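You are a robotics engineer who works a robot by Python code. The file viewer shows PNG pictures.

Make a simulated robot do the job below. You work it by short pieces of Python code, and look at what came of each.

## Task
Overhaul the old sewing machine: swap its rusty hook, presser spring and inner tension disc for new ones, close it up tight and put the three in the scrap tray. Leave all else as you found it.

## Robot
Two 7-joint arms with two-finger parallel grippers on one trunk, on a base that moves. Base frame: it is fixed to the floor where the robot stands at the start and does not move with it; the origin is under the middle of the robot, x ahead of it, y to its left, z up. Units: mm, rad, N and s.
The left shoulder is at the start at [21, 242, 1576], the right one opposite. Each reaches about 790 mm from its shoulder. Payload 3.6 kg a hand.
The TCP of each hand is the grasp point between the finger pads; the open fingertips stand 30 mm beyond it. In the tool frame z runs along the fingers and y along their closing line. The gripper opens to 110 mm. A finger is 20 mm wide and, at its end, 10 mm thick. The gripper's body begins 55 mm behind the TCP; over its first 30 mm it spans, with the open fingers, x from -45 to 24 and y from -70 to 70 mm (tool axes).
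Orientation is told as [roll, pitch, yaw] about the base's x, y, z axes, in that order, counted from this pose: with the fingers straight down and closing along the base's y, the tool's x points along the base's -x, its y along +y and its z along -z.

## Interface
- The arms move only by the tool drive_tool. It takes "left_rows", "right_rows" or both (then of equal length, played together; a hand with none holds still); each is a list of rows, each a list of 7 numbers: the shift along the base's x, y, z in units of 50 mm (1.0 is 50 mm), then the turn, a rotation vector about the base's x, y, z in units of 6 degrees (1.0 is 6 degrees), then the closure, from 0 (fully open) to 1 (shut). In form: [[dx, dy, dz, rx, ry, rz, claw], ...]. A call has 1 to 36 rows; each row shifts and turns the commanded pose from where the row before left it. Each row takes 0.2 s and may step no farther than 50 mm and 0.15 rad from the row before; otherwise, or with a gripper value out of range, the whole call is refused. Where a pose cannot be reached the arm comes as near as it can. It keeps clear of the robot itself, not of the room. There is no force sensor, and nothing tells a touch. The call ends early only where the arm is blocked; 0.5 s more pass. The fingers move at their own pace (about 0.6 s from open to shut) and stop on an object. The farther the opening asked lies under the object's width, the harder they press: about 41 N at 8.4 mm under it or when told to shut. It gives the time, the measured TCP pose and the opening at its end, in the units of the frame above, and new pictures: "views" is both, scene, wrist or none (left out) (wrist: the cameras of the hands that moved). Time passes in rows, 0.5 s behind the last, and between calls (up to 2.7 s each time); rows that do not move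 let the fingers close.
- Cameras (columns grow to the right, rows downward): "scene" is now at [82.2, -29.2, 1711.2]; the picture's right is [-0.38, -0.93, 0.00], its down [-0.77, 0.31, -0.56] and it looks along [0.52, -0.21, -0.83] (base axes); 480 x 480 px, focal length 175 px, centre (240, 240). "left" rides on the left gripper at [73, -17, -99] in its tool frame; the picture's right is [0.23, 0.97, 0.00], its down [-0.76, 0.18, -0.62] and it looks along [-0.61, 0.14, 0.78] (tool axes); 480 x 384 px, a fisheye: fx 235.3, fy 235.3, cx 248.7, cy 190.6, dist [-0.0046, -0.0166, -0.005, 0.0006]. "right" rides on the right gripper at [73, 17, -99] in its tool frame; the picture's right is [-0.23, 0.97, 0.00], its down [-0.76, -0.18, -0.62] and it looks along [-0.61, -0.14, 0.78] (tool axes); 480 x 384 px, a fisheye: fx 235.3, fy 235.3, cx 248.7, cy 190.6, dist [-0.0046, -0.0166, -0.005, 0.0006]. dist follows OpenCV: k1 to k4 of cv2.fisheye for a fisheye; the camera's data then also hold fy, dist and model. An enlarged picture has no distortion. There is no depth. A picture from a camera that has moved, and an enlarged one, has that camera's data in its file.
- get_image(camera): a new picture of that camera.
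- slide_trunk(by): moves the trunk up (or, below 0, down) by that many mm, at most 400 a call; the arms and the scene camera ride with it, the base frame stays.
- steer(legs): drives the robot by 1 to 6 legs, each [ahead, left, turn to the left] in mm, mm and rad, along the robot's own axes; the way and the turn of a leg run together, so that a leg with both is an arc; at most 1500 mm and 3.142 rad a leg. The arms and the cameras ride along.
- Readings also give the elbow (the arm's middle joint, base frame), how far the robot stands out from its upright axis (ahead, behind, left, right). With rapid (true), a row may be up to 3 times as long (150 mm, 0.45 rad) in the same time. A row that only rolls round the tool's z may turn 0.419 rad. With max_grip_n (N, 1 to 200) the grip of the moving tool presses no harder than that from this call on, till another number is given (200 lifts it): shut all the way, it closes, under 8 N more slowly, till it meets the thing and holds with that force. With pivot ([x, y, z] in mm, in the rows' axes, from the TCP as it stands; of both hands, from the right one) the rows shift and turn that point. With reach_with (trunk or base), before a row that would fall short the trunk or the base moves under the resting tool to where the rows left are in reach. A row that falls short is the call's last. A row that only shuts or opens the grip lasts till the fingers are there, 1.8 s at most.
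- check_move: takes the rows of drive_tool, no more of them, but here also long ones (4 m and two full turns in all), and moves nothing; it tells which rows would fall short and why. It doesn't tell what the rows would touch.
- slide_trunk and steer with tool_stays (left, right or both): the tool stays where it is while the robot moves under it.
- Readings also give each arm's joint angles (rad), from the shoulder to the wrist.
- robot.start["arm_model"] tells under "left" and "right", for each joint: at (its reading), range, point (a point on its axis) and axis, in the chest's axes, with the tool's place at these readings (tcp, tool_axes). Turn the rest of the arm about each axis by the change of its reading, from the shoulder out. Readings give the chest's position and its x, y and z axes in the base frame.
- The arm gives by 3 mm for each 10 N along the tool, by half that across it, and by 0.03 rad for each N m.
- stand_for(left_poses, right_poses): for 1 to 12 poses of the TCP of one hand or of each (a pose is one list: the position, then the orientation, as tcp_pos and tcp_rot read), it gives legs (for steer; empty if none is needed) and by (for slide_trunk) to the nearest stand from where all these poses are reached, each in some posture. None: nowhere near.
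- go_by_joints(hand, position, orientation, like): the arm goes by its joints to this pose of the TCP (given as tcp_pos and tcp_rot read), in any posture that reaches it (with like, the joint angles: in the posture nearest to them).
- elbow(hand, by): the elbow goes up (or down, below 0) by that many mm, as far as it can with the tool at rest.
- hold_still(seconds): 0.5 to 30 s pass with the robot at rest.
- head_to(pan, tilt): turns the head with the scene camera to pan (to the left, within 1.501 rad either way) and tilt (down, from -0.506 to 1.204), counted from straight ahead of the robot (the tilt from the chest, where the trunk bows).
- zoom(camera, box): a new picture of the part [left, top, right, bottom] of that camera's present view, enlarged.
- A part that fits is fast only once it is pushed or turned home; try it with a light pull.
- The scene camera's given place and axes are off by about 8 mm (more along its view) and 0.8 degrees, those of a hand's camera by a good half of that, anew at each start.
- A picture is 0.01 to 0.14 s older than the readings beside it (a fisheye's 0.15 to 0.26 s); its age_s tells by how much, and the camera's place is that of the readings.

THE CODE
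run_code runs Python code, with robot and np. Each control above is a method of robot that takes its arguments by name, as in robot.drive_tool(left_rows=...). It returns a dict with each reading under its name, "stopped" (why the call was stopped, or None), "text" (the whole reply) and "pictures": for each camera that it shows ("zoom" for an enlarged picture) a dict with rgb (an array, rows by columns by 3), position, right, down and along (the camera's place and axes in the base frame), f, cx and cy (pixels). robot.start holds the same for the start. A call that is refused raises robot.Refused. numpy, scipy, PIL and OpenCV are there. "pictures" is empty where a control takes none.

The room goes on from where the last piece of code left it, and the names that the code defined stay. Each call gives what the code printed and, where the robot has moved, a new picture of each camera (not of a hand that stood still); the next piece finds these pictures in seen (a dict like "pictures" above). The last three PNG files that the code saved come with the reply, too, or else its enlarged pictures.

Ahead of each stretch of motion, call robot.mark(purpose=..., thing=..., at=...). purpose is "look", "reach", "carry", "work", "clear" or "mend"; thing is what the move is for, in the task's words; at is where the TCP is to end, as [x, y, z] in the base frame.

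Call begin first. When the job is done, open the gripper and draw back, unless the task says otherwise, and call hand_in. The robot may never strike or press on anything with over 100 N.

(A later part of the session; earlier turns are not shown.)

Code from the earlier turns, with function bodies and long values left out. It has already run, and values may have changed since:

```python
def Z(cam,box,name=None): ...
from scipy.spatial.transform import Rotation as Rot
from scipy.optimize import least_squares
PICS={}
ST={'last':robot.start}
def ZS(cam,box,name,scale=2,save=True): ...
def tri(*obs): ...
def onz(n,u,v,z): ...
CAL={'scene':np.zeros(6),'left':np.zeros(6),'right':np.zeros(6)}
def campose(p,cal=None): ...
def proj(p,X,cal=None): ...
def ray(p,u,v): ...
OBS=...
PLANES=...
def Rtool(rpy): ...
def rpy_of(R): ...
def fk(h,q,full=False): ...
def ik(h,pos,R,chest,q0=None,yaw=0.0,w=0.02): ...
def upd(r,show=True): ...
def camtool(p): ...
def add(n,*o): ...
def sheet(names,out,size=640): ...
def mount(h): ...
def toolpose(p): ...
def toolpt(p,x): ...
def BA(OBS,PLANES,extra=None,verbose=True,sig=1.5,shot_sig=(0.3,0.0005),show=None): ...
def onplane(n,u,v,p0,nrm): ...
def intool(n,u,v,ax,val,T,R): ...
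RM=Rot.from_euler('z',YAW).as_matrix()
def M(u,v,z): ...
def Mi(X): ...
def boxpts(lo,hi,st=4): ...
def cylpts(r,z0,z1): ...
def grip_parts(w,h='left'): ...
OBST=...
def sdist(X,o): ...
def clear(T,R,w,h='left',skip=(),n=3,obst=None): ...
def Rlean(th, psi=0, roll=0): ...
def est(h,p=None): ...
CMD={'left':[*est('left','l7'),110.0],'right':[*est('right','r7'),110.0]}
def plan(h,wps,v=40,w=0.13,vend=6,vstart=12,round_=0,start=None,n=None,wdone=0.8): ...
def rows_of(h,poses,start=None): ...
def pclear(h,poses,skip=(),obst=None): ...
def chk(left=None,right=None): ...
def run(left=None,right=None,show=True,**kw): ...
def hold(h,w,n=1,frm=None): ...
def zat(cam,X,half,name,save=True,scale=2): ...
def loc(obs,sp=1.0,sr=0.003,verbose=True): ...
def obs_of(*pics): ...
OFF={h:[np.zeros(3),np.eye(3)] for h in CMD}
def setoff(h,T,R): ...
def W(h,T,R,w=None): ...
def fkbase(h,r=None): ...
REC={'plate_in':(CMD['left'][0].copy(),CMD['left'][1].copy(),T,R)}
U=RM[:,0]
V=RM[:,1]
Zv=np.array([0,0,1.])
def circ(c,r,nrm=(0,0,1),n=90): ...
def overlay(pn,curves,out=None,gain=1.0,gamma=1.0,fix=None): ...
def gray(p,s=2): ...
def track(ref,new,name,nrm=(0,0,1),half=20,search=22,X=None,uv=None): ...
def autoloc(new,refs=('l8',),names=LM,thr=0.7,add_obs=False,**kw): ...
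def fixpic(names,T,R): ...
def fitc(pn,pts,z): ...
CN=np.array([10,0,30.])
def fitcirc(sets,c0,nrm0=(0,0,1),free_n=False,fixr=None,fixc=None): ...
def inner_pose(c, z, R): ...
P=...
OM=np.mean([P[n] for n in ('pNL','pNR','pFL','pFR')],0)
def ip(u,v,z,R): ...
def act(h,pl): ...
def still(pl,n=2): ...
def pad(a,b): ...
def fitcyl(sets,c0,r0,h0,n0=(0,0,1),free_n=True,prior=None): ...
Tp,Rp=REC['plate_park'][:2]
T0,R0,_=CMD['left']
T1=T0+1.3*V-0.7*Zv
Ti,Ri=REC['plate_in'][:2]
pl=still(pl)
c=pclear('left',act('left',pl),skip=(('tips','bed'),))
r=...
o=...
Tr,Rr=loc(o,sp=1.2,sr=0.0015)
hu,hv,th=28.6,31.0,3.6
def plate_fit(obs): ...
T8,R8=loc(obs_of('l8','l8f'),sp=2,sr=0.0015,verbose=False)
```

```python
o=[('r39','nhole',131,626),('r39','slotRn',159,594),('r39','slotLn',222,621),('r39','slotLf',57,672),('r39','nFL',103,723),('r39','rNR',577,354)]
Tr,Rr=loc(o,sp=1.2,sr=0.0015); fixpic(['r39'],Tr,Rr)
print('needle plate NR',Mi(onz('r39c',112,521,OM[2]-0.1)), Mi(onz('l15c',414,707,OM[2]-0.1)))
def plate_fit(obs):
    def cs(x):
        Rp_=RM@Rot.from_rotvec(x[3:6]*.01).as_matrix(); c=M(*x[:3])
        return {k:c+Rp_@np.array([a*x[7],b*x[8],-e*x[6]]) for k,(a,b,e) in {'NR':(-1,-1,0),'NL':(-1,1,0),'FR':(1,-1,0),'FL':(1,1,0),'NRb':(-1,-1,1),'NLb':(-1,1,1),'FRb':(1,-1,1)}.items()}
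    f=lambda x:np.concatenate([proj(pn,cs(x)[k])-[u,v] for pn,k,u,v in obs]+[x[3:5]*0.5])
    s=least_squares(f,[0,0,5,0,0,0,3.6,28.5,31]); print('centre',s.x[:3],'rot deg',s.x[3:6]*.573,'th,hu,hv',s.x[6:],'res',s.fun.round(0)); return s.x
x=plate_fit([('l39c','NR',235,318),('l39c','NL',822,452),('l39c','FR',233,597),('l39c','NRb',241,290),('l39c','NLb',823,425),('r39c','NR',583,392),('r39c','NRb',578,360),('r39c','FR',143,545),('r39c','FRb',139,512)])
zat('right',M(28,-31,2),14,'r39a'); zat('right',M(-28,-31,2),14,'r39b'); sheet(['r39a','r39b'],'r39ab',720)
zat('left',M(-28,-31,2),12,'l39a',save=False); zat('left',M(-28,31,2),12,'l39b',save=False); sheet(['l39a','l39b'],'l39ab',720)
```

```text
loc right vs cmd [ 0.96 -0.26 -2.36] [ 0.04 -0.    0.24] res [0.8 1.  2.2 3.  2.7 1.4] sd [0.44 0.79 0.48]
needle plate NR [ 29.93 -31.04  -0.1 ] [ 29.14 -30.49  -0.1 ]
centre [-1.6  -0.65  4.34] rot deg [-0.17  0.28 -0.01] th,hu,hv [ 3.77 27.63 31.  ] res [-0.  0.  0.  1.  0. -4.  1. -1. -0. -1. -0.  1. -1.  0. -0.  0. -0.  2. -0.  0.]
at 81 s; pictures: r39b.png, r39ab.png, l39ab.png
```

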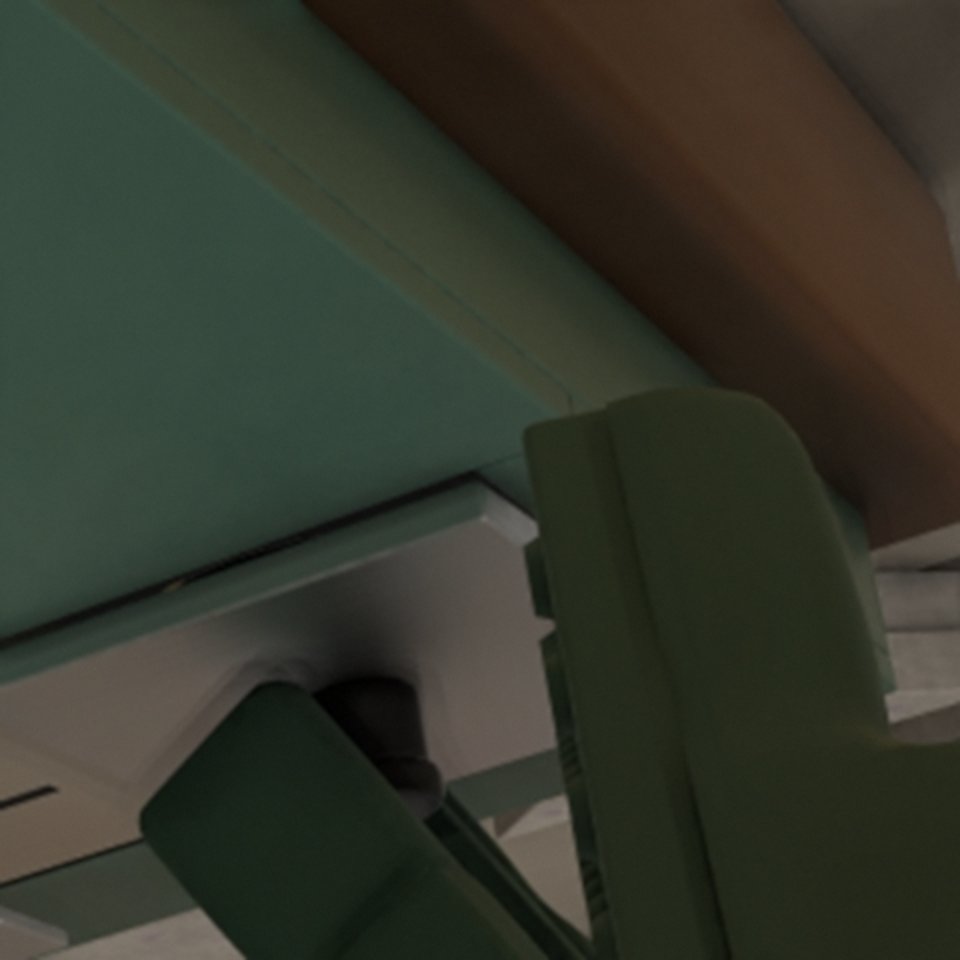

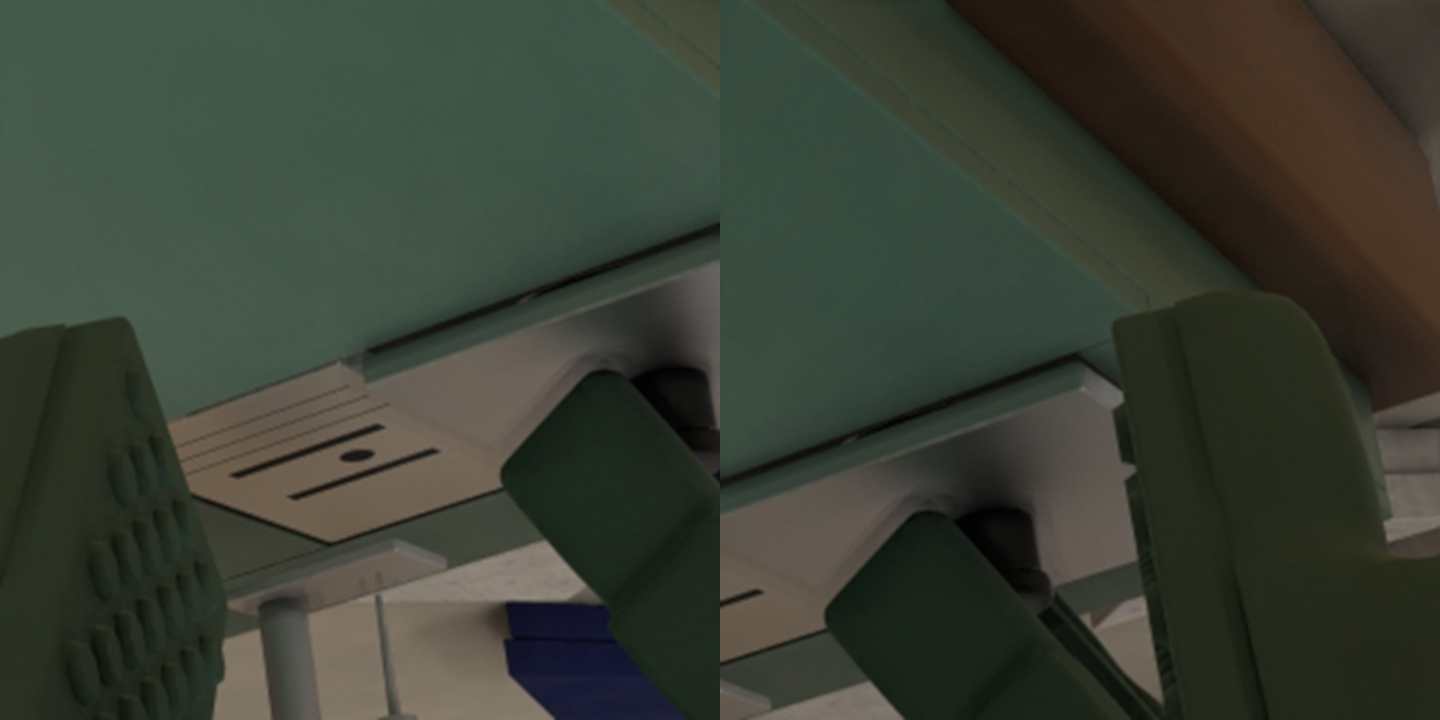

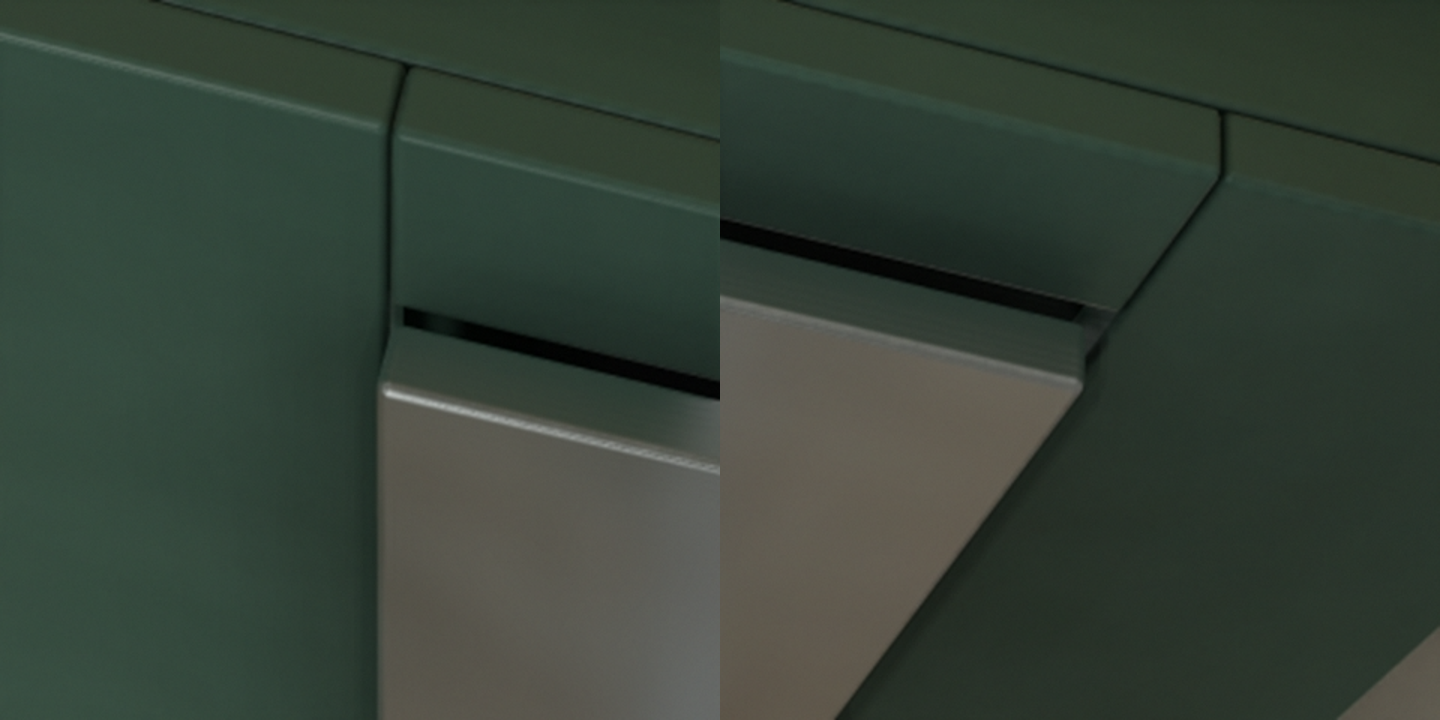

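```python
T0,R0,_=CMD['left']; T1=T0+1.35*U+0.65*V; T2=T1-8.0*Zv
pl=[(T1,R0,0)]+plan('left',[(T2,R0,0)],v=2.2,vend=2,vstart=3,start=(T1,R0,0))
r=run(left=still(pl))
zat('left',M(0,0,2),52,'l40'); zat('left',M(8,0,0),70,'l40w',save=False); zat('right',M(0,0,0),55,'r40')
Tl,Rl=autoloc(['l40','l40w'],refs=('l14','l14w','l8','r22w'),names=['sR','sL','seamL','bedNL','slotLf','nFR','nFL']); print('corner',Mi(Tl+Rl@CN)); fixpic(['l40'],Tl,Rl)
```

```text
left t 82.6 err [2.   0.39 3.65] rot [ 0.02 -0.32  0.05] w 12.2 q [ 0.47  0.23 -0.97  1.49  0.45 -1.42  1.33] elb [ 467.6  175.3 1049.2]
[('l40', 'sR', 224, 207), ('l40', 'sL', 879, 365), ('l40', 'seamL', 882, 339), ('l40', 'slotLf', 457, 720), ('l40w', 'sR', 307, 297), ('l40w', 'sL', 778, 409), ('l40w', 'seamL', 780, 392), ('l40w', 'slotLf', 475, 666)]
loc left vs cmd [ 1.17 -0.8   1.6 ] [-0.01 -0.28  0.  ] res [0.2 1.6 1.5 0.7 0.6 1.7 1.7 0.4] sd [0.18 0.09 0.18]
corner [2.21 0.1  0.8 ]
at 83 s; pictures: scene, left, l40.png, r40.png
```

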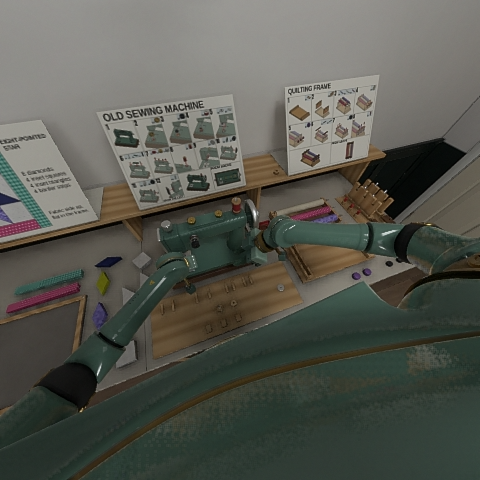

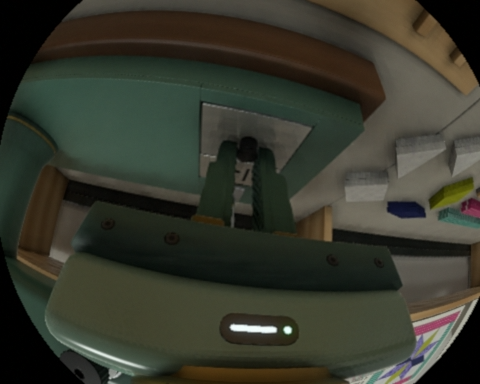

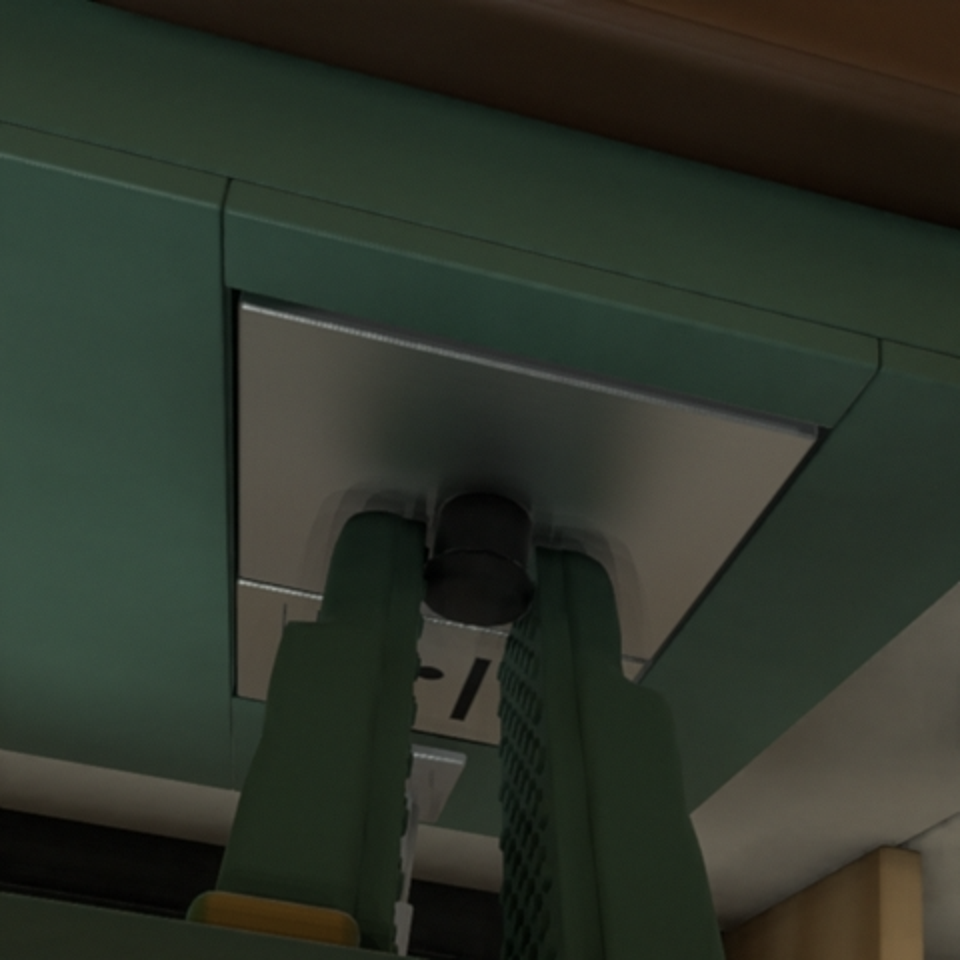

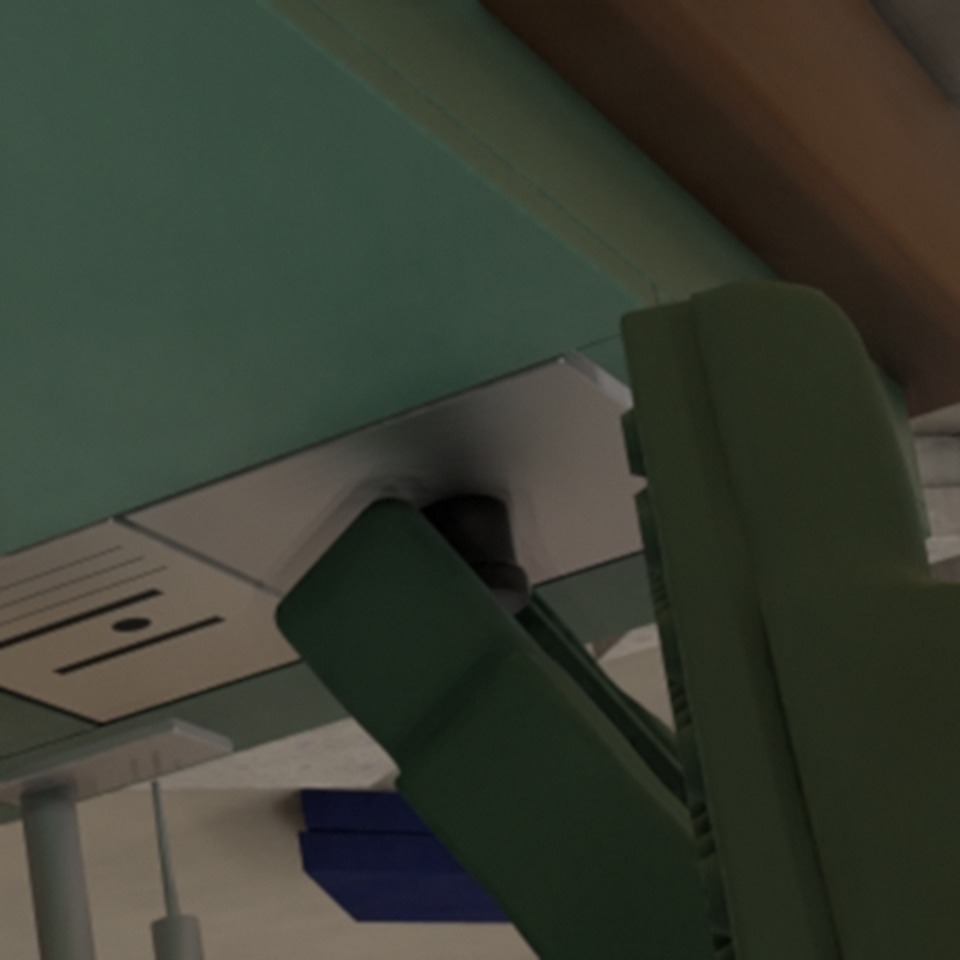

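```python
T0,R0,_=CMD['left']
robot.mark(purpose='work',thing='slide plate',at=T0.tolist())
pl=[(T0-1.5*Zv,R0,0),(T0-2.6*Zv,R0,0),(T0-2.61*Zv,R0,0)]+plan('left',[(T0+4.6*Zv,R0,0)],v=3,vend=2,vstart=3,start=(T0-2.61*Zv,R0,0))
r=run(left=still(pl))
zat('left',M(0,0,2),52,'l41'); zat('left',M(8,0,0),70,'l41w',save=False); zat('right',M(0,0,0),55,'r41')
Tl,Rl=autoloc(['l41','l41w'],refs=('l14','l14w','l8','r22w'),names=['sR','sL','seamL','bedNL','slotLf','nFR','nFL']); print('corner',Mi(Tl+Rl@CN))
```

```text
left t 84.3 err [ 2.1  -0.61  2.05] rot [ 0.19  0.08 -0.03] w 12.2 q [ 0.48  0.24 -0.98  1.5   0.47 -1.44  1.35] elb [ 470.8  178.3 1047.3]
[('l41', 'sR', 222, 213), ('l41', 'sL', 873, 370), ('l41', 'seamL', 875, 343), ('l41', 'slotLf', 454, 735), ('l41w', 'sR', 305, 302), ('l41w', 'sL', 773, 414), ('l41w', 'seamL', 776, 394), ('l41w', 'slotLf', 471, 677)]
loc left vs cmd [ 0.78 -0.7  -0.63] [ 0.18 -0.01 -0.06] res [0.1 1.2 1.1 0.4 0.2 0.7 1.3 0.7] sd [0.18 0.09 0.18]
corner [1.67 0.27 3.14]
at 84 s; pictures: scene, l41.png, r41.png
```

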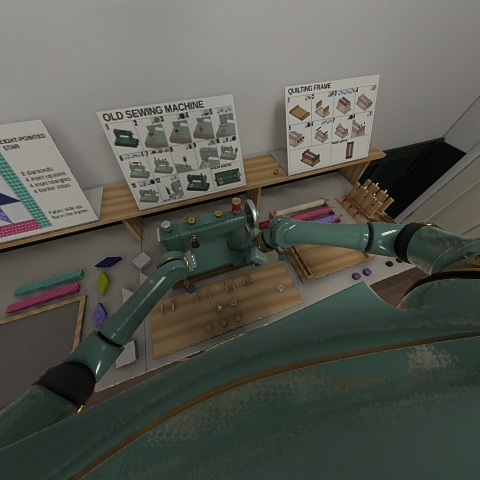

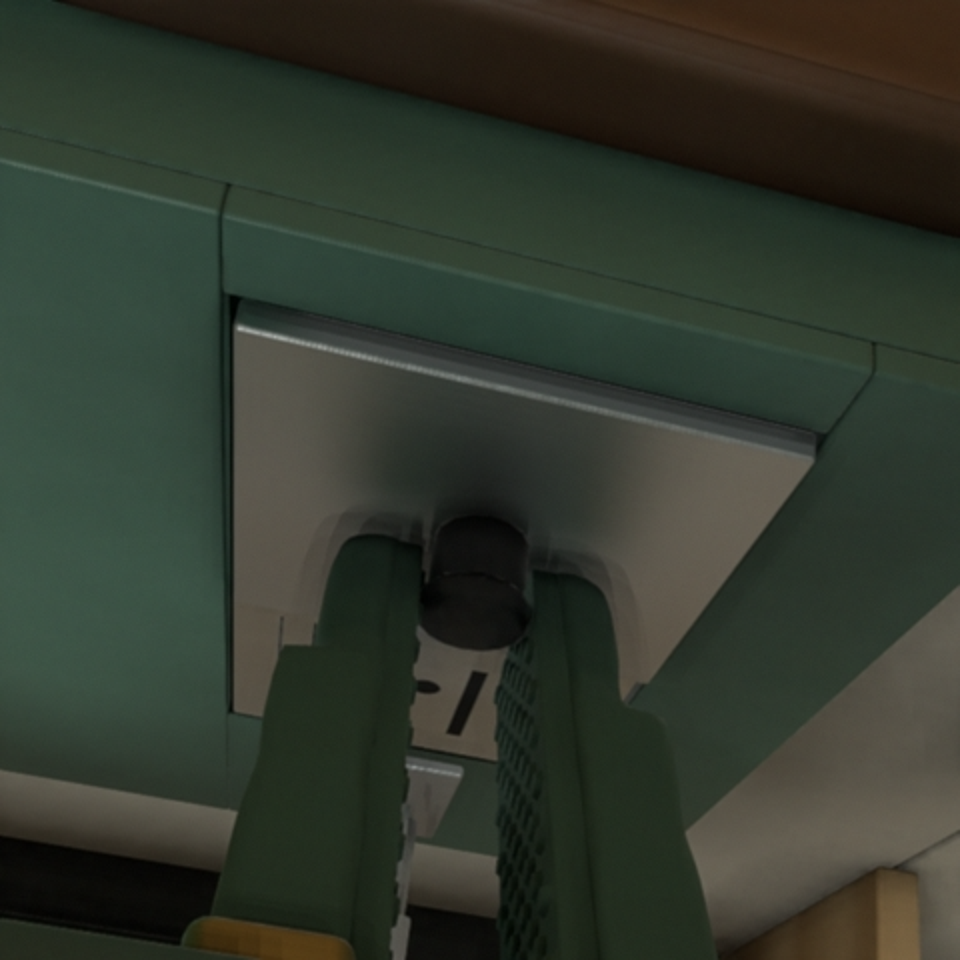

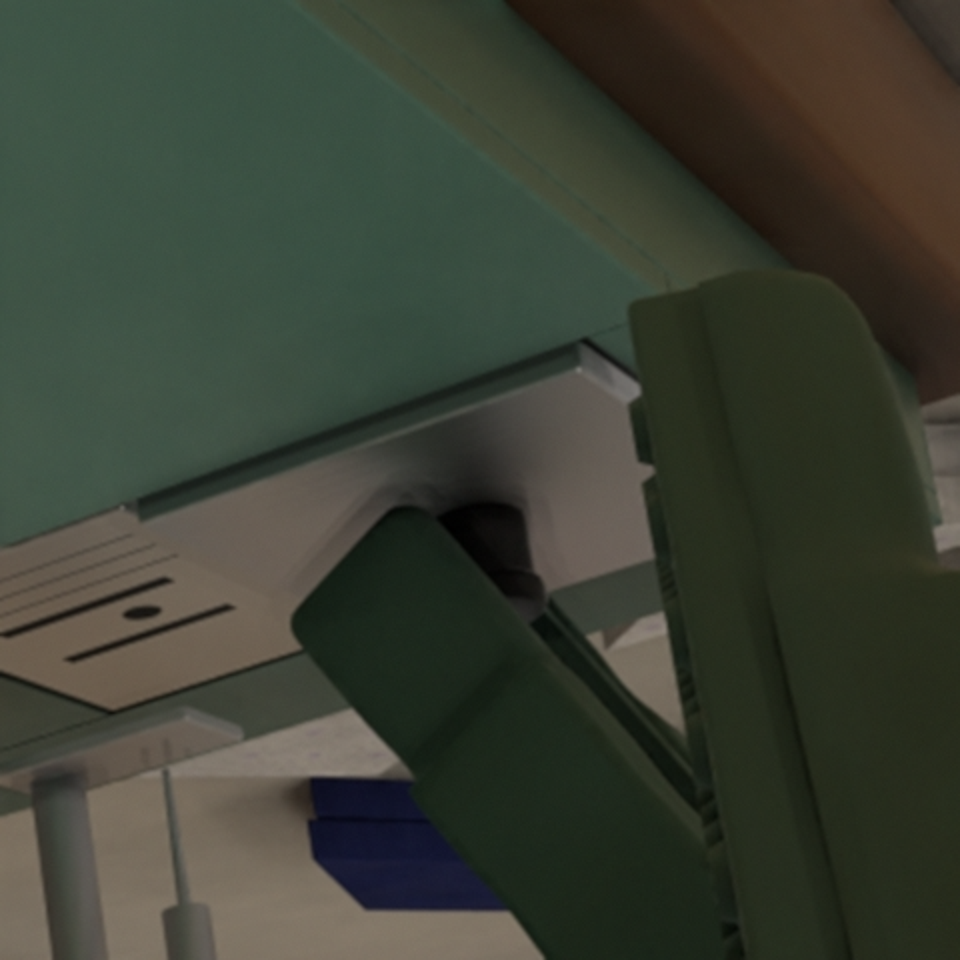

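```python
T0,R0,_=CMD['left']; Tb=T0-0.3*U-0.2*V
pl=plan('left',[(Tb+4*Zv,R0,0)],v=3,vend=2,vstart=3); pl+=plan('left',[(Tb-6.0*Zv,R0,0)],v=2.5,vend=2,vstart=3,start=pl[-1])
pl+=[(Tb-6.01*Zv,R0,0),(Tb-3.2*Zv,R0,0),(Tb-3.2*Zv,R0,30)]
r=run(left=pl)
zat('left',M(0,0,2),52,'l42'); zat('right',M(0,0,0),55,'r42')
zat('scene',P['cap']-[0,0,15],35,'scap')
```

```text
left t 86.6 err [0.91 0.48 1.85] rot [ 0.08 -0.2  -0.09] w 30.5 q [ 0.47  0.24 -0.98  1.49  0.46 -1.42  1.34] elb [ 469.1  179.9 1047.7]
at 87 s; pictures: scene, left, l42.png, r42.png, scap.png
```

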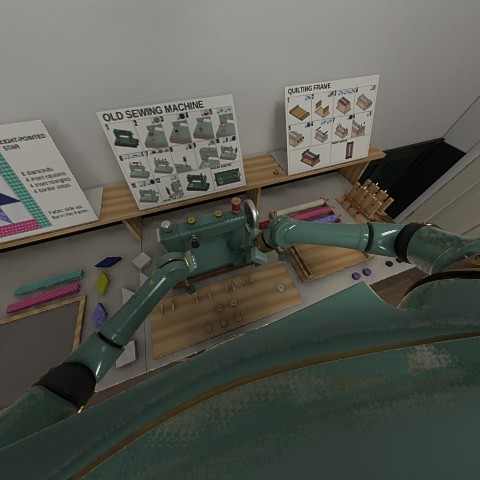

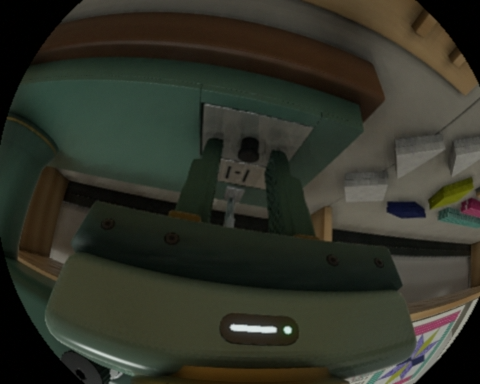

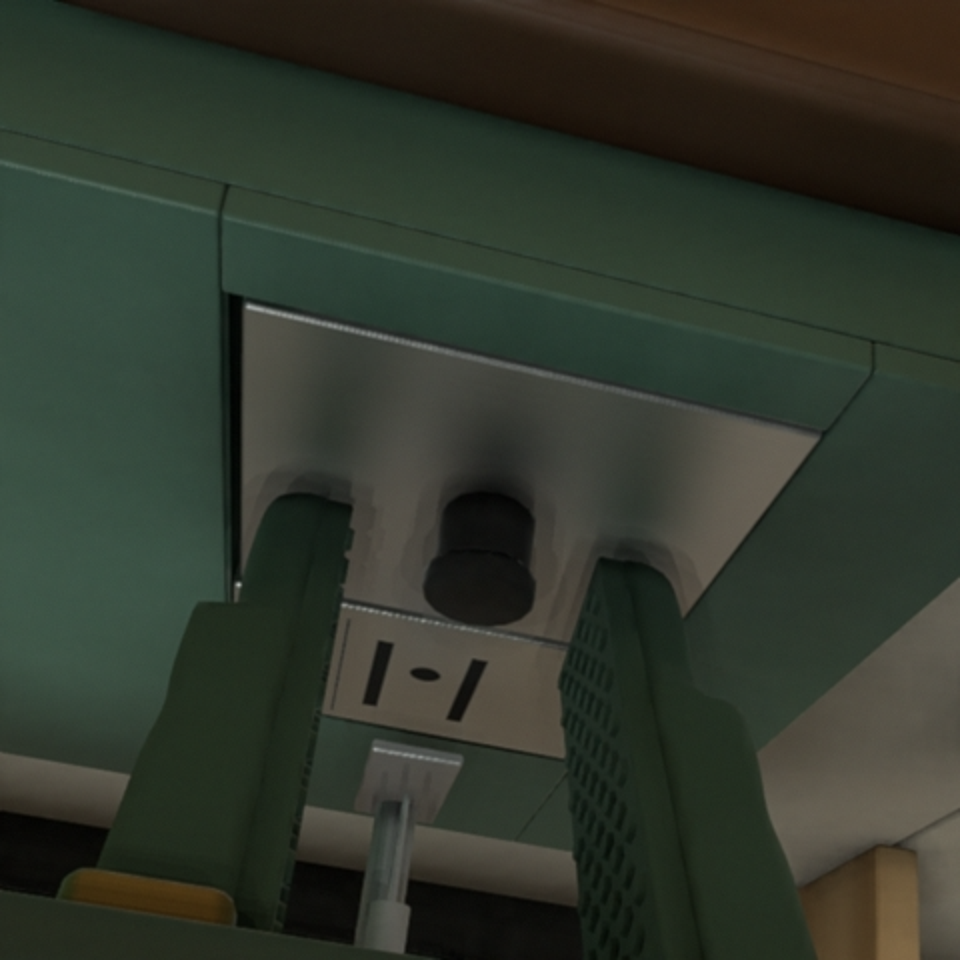

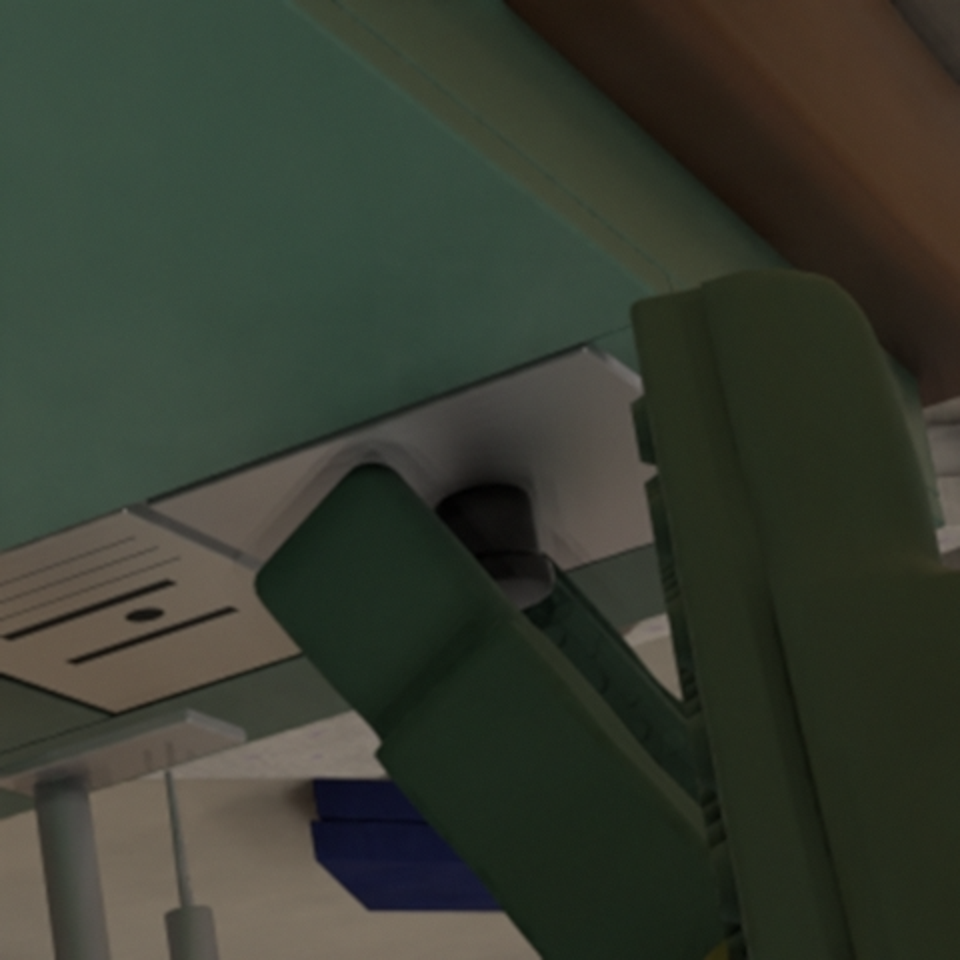

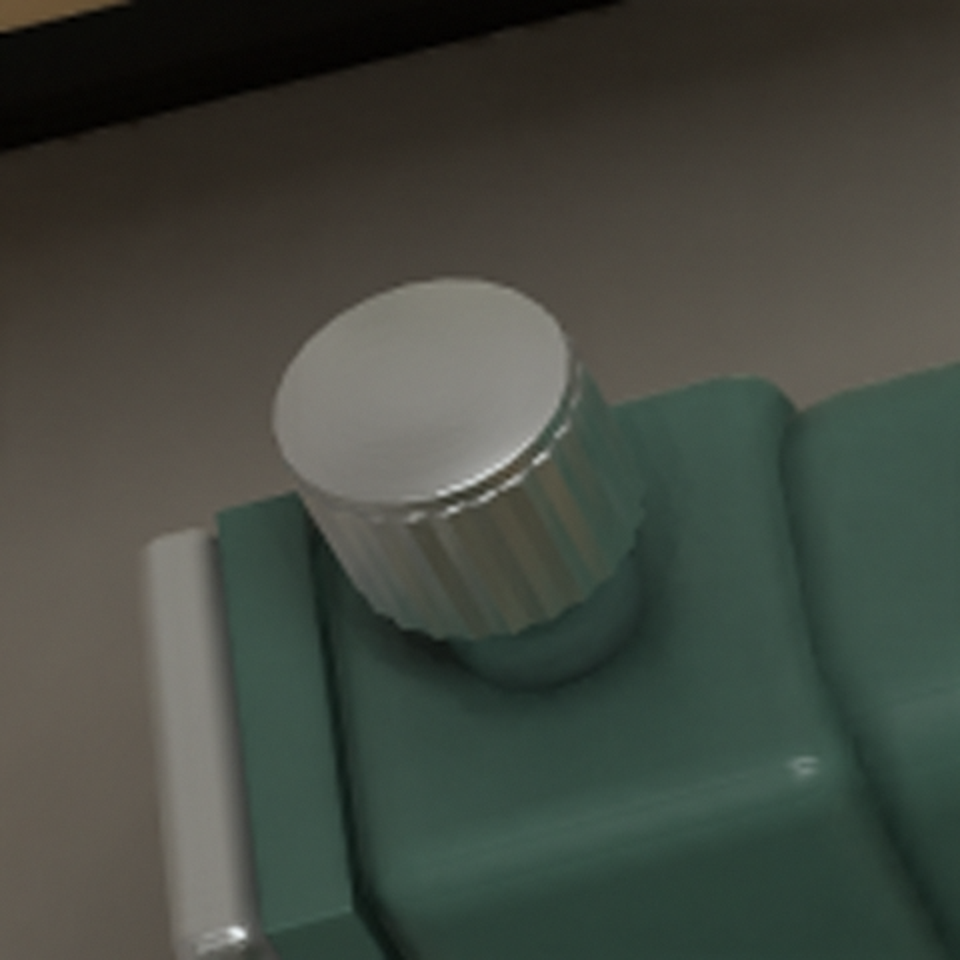

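```python
print('cap',Mi(P['cap']),'nut1',Mi(P['nut1']))
ct=[(273,425),(300,350),(370,295),(450,278),(530,300),(569,360),(545,430),(470,487),(390,503),(310,480)]
cb=[(375,612),(440,639),(520,632),(590,597),(640,525)]
bo=[(465,665),(530,690),(590,672),(635,625)]
c0=P['cap'].copy()
x,e=fitcirc([('scap',ct,0,None),('scap',cb,None,12.9)],c0,fixr={0:12,1:-20},fixc=lambda c:[(c[2]-c0[2])*5]); print(Mi(x[:3]),x[6:],e)
c1=x[:3].copy()
for rb_ in (8,8.5,9):
    x,e=fitcirc([('scap',bo,None,rb_)],c1,fixr={0:-30},fixc=lambda c:(c-c1)*50); print('boss foot',rb_,Mi(c1)[2]+x[6],e)
chest=np.array(ST['last']['chest position']); Rc=np.array(ST['last']['chest axes']).T
def ikb(h,T,R,q0=None,w=0.02):
    chest=np.array(ST['last']['chest position']); Rc=np.array(ST['last']['chest axes']).T
    q,e1,e2,el=ik(h,Rc.T@(T-chest),Rc.T@R,np.zeros(3),q0=ST['last'][h+'_joint angles'] if q0 is None else q0,w=w)
    return q,round(e1,1),round(e2,3),Rc@el+chest
print(ikb('left',P['cap']+18*Zv,Rlean(0)))
print(ikb('right',P['cap']+18*Zv,Rlean(0),q0=[0.61,-0.19,-1.05,1.03,0.45,-1.52,1.55]))
```

```text
cap [ 42.85  -3.34 220.31] nut1 [ 42.46 -80.15 208.69]
[ 42.13  -2.91 220.36] [ 13.94 -23.15] 3.434385123951833
boss foot 8 169.00750279199963 22.429557976772212
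boss foot 8.5 168.30891323347697 22.161649034395552
boss foot 9 167.62611163587223 21.916457837009837
(array([ 1.17,  0.19, -1.08,  1.3 ,  1.83, -2.25,  1.69]), np.float64(0.0), np.float64(0.0), array([ 612.84,  162.  , 1198.93]))
(array([ 1.04, -0.36, -0.57,  0.89,  1.22, -2.4 ,  1.67]), np.float64(0.0), np.float64(0.0), array([ 581.39, -229.5 , 1186.35]))
at 87 s; pictures: none, as the robot has not moved
```

```python
OBST['cap']=('cz',42.5,-3.1,190,221,15); OBST['spool']=('cz',43,-232,190,262,17); OBST['nut2']=('cz',43.3,-170,196,210,14); OBST['cover']=('b',[22,-190,190],[64,-60,200])
OFF['left']=[np.array([0.6,-0.7,-0.8]),np.eye(3)]
def Rv(yaw_deg): return Rlean(0,yaw_deg)
T0,R0,_=CMD['left']; Y0=-243
capc=M(42.4,-3.1,220.3)
wps=[(T0-R0[:,2]*22+6*Zv,R0,36),W('left',M(-62,4,110),Rlean(16,-25),40),W('left',M(-66,8,200),Rv(-90),44),W('left',M(-30,4,272),Rv(-165),44),W('left',M(36,-3,280),Rv(-228),44),W('left',capc+40*Zv,Rv(Y0),44)]
pl=still(plan('left',wps,v=40,w=0.145,round_=14,vstart=10,vend=10))
rows=rows_of('left',pl); print(len(pl),max(np.linalg.norm(r_[3:6])*np.radians(6) for r_ in rows),pclear('left',act('left',pl),skip=(('tips','bed'),)))
print(chk(left=pl[:36]))
```

```text
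36 0.1429809310170474 (11.6, 'tips', 'cap', 33)
every row is in reach
at 87 s; pictures: scene
```

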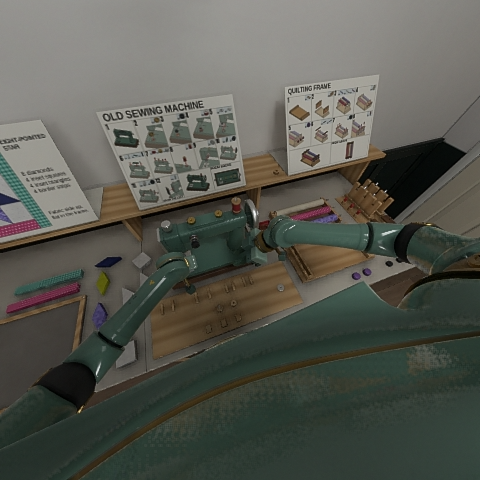

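```python
robot.mark(purpose='reach',thing='presser spring cap',at=(capc+12*Zv).tolist())
r=run(left=pl); print(r['text'])
zat('left',capc-10*Zv,36,'l43'); zat('left',M(42,-40,200),75,'l43w'); zat('scene',capc+0*Zv,50,'s43')
```

```text
left t 93.9 err [ 2.1   0.27 -0.26] rot [ 0.04  0.33 -0.02] w 44.2 q [ 1.13  0.15 -0.95  1.32  1.89 -2.46 -2.44] elb [ 614.2  148.7 1191.6]
clock: 93.9
left_tcp_pos: [802.8, -50.7, 1080.0]
left_tcp_rot: [0.005, -0.003, 1.992]
left_width: 44.2
left_joint angles: [1.133, 0.15, -0.946, 1.321, 1.892, -2.464, -2.435]
left_elbow: [614.2, 148.7, 1191.6]
right_tcp_pos: [672.3, -247.7, 919.6]
right_tcp_rot: [0.003, -0.698, 1.176]
right_width: 34.3
right_joint angles: [0.534, 0.867, -1.096, 1.922, 1.257, -0.845, -0.108]
right_elbow: [445.9, -575.1, 1137.0]
left joints allow a turn about the tool's z of: [0.698, -6.109]
trunk travel left (down, up): [-439.0, 324.0]
robot x, y, heading: [290.3, -115.0, 0.007]
stands out: [583.0, 328.0, 341.0, 538.0]
chest position: [310.9, -114.9, 1324.4]
chest axes: [[0.9986, 0.0045, -0.0527], [-0.0046, 1.0, 0.0001], [0.0527, 0.0002, 0.9986]]
head pan, tilt: [-0.387, 0.979]
at 94 s; pictures: scene, left, l43.png, l43w.png, s43.png
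```

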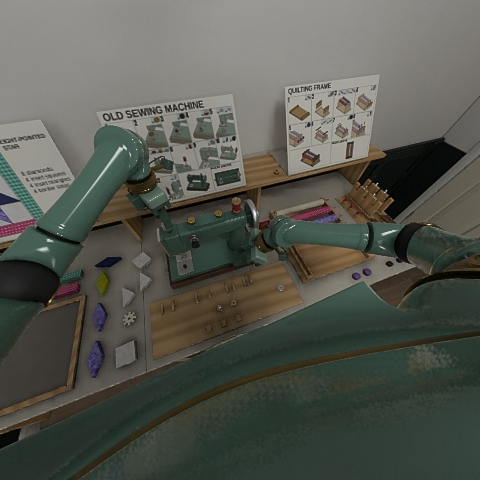

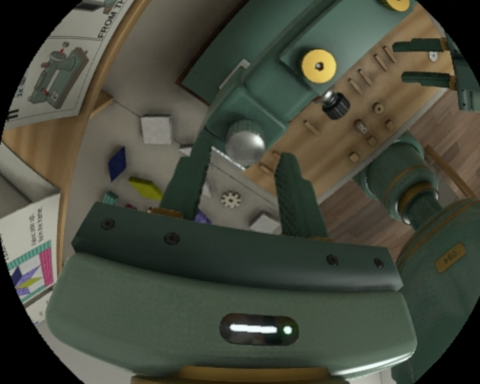

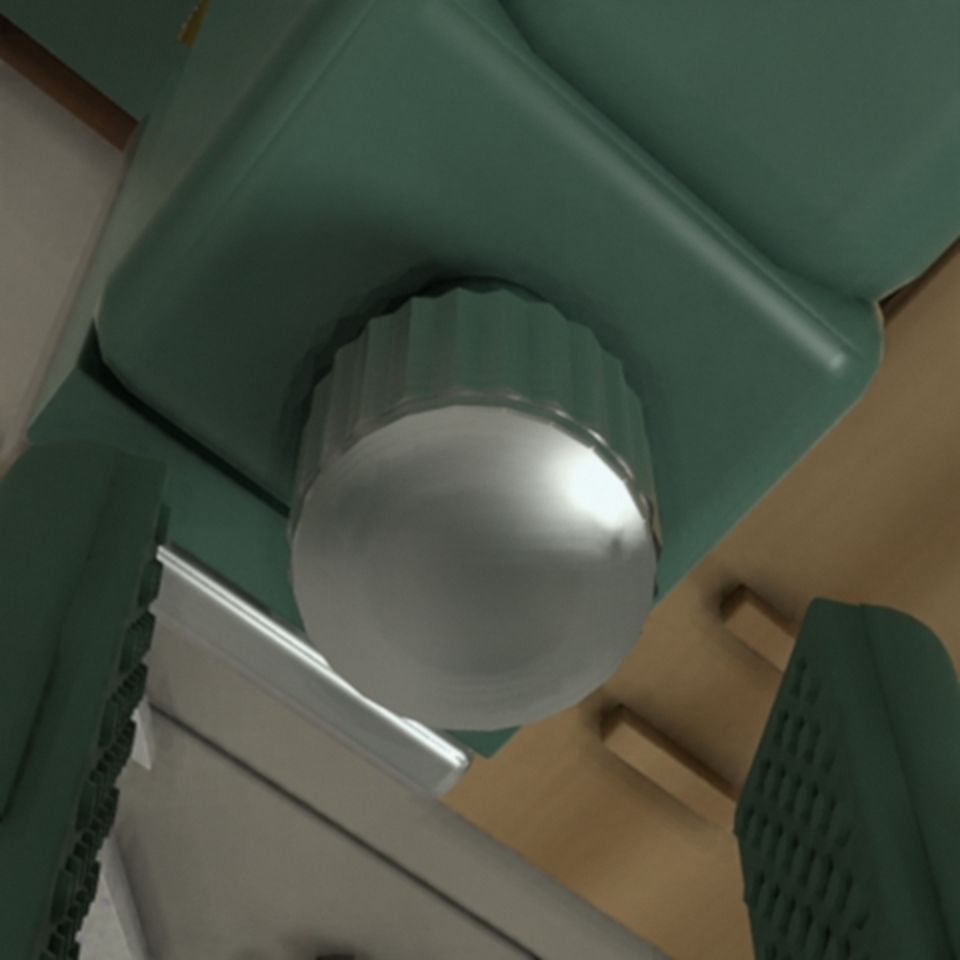

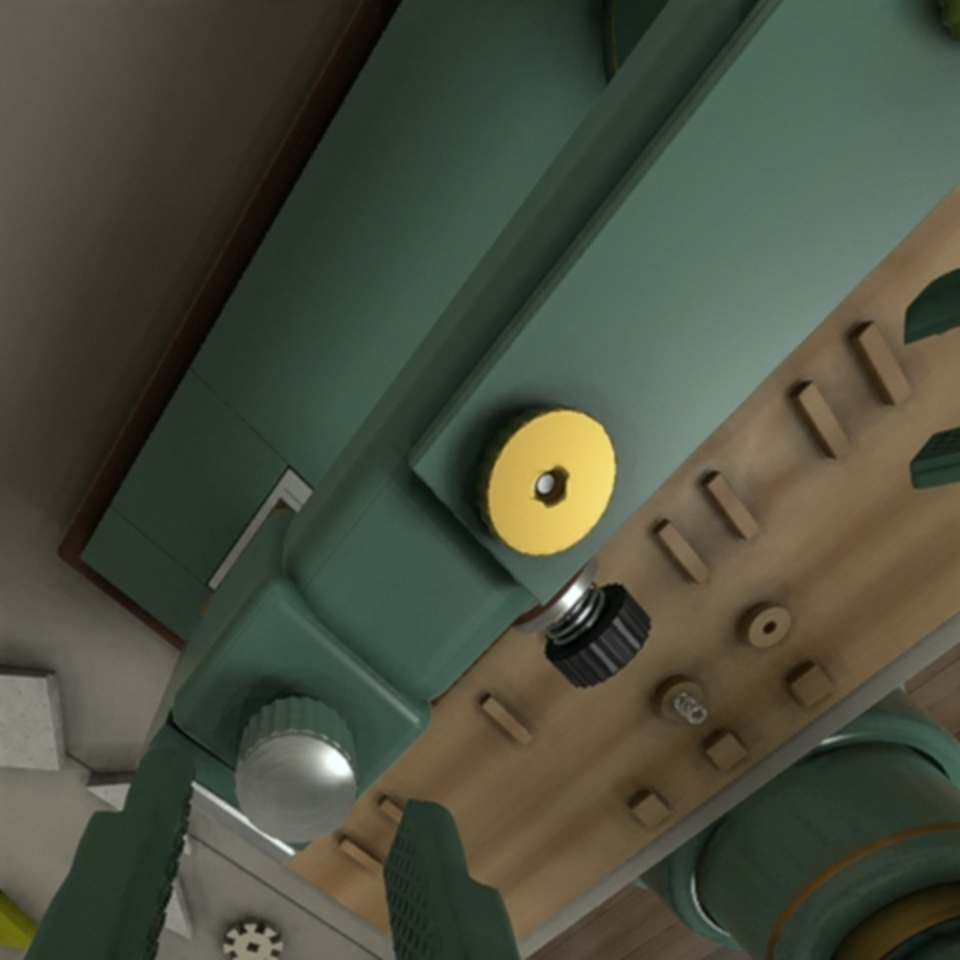

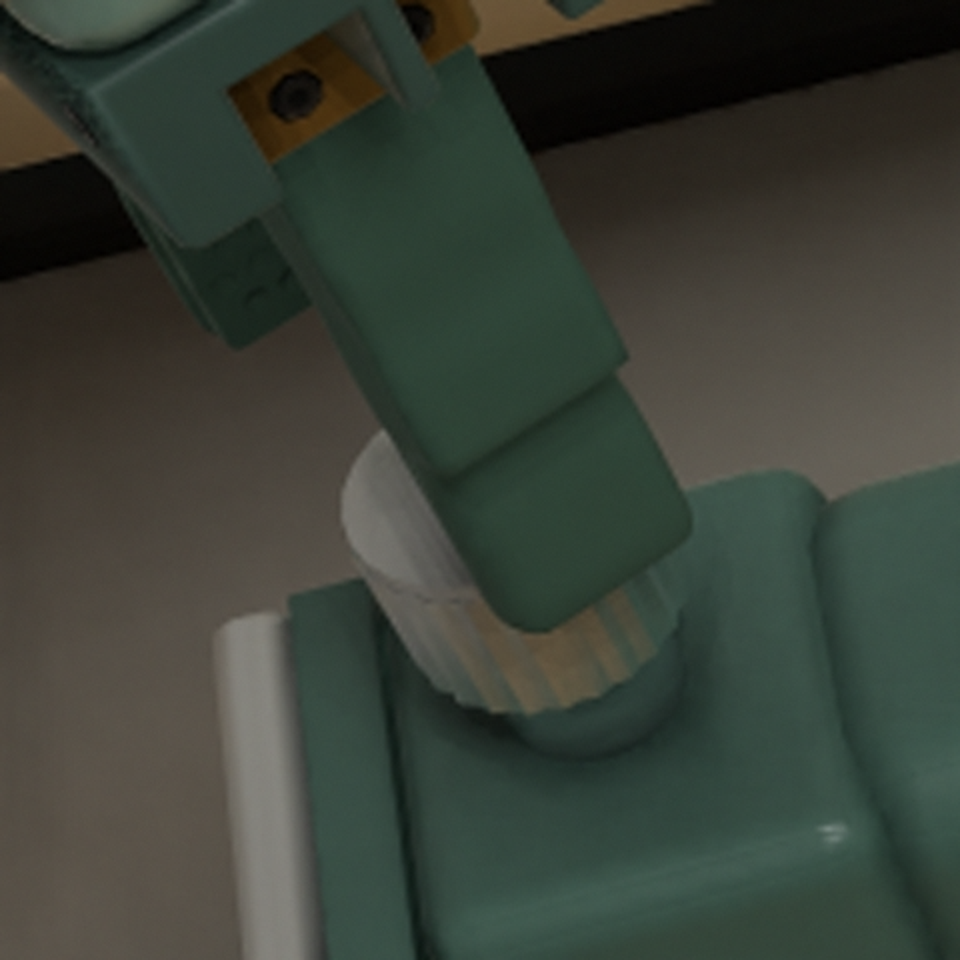

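```python
add('nut1',('l43w',551,486)); add('hold',('l43w',769,627)); add('sprtop',('l43w',692,712)); add('nFR',('l43w',289,468)); add('nFL',('l43w',211,586))
add('cap',('l43',474,566),('scap',421,391))
add('cvBL',('m1',491,170),('s4',381,148),('s7',256,55),('l4',180,850),('l43w',412,467))
add('cvFL',('m1',530,276),('s4',414,272),('s7',286,183),('l4',200,660),('l43w',543,603))
add('stB',('l43',28,437),('scap',217,513),('s43',290,597),('l4',657,940),('m1',143,282))
add('stF',('l43',487,757),('scap',272,932),('l4',730,712),('m1',183,432))
cal,P=BA(OBS,PLANES,shot_sig=(1.2,0.0015),verbose=1,show=['nut1','cap','cvBL','cvFL','stB','stF','hold','sprtop','nFR','nFL','tnut','disc']); CAL.update(cal)
OM=np.mean([P[n] for n in ('pNL','pNR','pFL','pFR')],0); print(OM,[ (n,Mi(P[n])) for n in ('cap','cvBL','cvFL','stB','stF','nut1','tnut')])
Tl,Rl=loc(obs_of('l43','l43w'),sp=2,sr=0.0015); fixpic(['l43','l43w'],Tl,Rl)
lt=[(293,565),(315,485),(380,425),(460,405),(550,422),(620,478),(655,575),(630,660),(560,715),(480,731),(400,718),(330,665)]
lb=[(315,390),(368,320),(415,297),(460,289),(505,291),(548,304),(587,329),(620,365),(645,405)]
c,n,rr,hh=fitcyl([('l43c',lt,0),('l43c',lb,1),('scap',ct,0),('scap',cb,1)],P['cap'],13.5,21,free_n=False)
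print('cap in tool',Rl.T@(c-Tl))
```

```text
cost 145.9555223877009 n 760 finger [ 9.73  0.82 29.93] 4.453393743635388
scene [ 0.14 -0.3   0.19] [-4.48  2.5  -0.32] sd [0.11 0.11 0.08] [1.43 1.48 1.39]
left [ 0.5  -0.14  0.14] [ 2.67  1.75 -7.35] sd [0.07 0.07 0.05] [0.21 0.28 0.51]
right [ 0.05 -0.01 -0.35] [ 0.14  0.04 -0.93] sd [0.1  0.09 0.06] [0.28 0.33 0.48]
disc [ 554.93 -374.78  768.1 ] [0.62 0.58 0.99] t3:0.7 l1:0.9 r1:0.8 r5:0.5 r4:0.4 r7:1.1 rdisc:0.3
hold [ 567.67 -177.51  776.12] [0.55 0.48 0.81] t2:0.7 l1:0.9 l5:0.5 r5:0.6 r4:0.7 r7:1.4 l10b:2.6 l43w:1.4
sprtop [ 570.48 -122.34  797.06] [0.57 0.47 0.83] t2:1.7 l2:1.1 l1:0.7 l5:0.4 s5:2.5 l10s:3.0 l10b:2.8 l43w:5.0
nFL [831.9  -18.74 819.36] [0.72 0.46 0.69] m2:1.6 l3:2.7 l7:1.3 l8:0.8 l8f:3.4 l14w:0.8 l15w:0.7 r22w:0.4 r22:3.3 l43w:3.9
nFR [829.16 -80.91 819.3 ] [0.67 0.46 0.69] m2:1.4 l3:0.7 s4:0.8 l7:0.8 l9:0.7 l15:1.3 l15w:0.9 l43w:1.1
nut1 [ 797.47 -128.37 1027.92] [0.61 0.46 0.7 ] m1:0.7 l4:1.1 s4:0.8 r4:1.7 s7:1.7 l43w:0.3
tnut [ 733.45 -115.24  971.5 ] [0.74 0.45 1.14] m1:0.9 l4:1.3 s4:0.7 s7:0.2 s8:0.7
cap [ 801.62  -51.64 1039.34] [0.6  0.47 0.68] m1:0.7 l4:1.0 r4:0.7 l43:2.7 scap:2.7
cvBL [ 818.98 -114.7  1015.97] [0.65 0.46 0.77] m1:0.7 s4:1.6 s7:0.4 l4:0.6 l43w:1.1
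cvFL [ 777.88 -113.02 1016.43] [0.62 0.46 0.76] m1:2.0 s4:6.5 s7:2.6 l4:1.6 l43w:0.8
stB [ 830.35  -21.2  1000.7 ] [0.64 0.49 0.73] l43:0.3 scap:1.1 s43:0.1 l4:1.1 m1:0.8
stF [ 775.29  -18.71 1000.28] [0.59 0.47 0.73] l43:3.3 scap:3.8 l4:1.0 m1:0.7
[758.99 -46.38 819.28] [('cap', array([ 42.84,  -3.13, 220.06])), ('cvBL', array([ 63.31, -65.25, 196.7 ])), ('cvFL', array([ 22.18, -65.62, 197.16])), ('stB', array([ 70.02,  28.7 , 181.42])), ('stF', array([ 14.91,  28.44, 181.  ])), ('nut1', array([ 42.51, -79.97, 208.64])), ('tnut', array([-22.08, -70.04, 152.22]))]
loc left vs cmd [ 0.98 -0.1   0.2 ] [-0.05  0.36  0.01] res [1.4 5.  3.8 1.  0.2 2.5 1.1 0.9 0.5 3.5] sd [0.13 0.15 0.31]
top [ 42.41  -2.75 220.36] bottom [ 42.41  -2.75 198.24] axis [-0.0, 0.0, 1.0] r 13.98 h 22.12 rms 2.62
cap in tool [ 0.03  0.24 40.82]
at 94 s; pictures: none, as the robot has not moved
```

```python
setoff('left',Tl,Rl); capc=c.copy()
T0,R0,_=CMD['left']
Gc=capc+13*Zv            # TCP: fingertips 17 mm below the cap's top
pl=plan('left',[W('left',Gc,Rv(Y0),40)],v=12,vend=3,vstart=6); pl=still(pl)
r=run(left=pl,show=False)
zat('left',capc-8*Zv,36,'l44'); zat('left',M(42,-40,200),75,'l44w',save=False)
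LMT=['nut1','cvBL','cvFL','stB','stF','hold','nFR']
Tl,Rl=autoloc(['l44','l44w'],refs=('l43','l43w'),names=LMT); fixpic(['l44'],Tl,Rl); print('cap in tool',Rl.T@(capc-Tl))
overlay('l44c',[circ(capc,14),circ(capc-22*Zv,14)])
```

```text
[('l44w', 'nut1', 536, 499), ('l44w', 'cvBL', 400, 478), ('l44w', 'cvFL', 517, 599), ('l44w', 'hold', 699, 606), ('l44w', 'nFR', 288, 470)]
loc left vs cmd [ 1.26 -0.49  0.62] [0.13 0.28 0.12] res [2.  1.1 4.6 1.5 0.8] sd [0.41 0.2  1.19]
cap in tool [-0.44  0.13 13.42]
at 96 s; pictures: scene, left, l44.png, l44c_o.png
```

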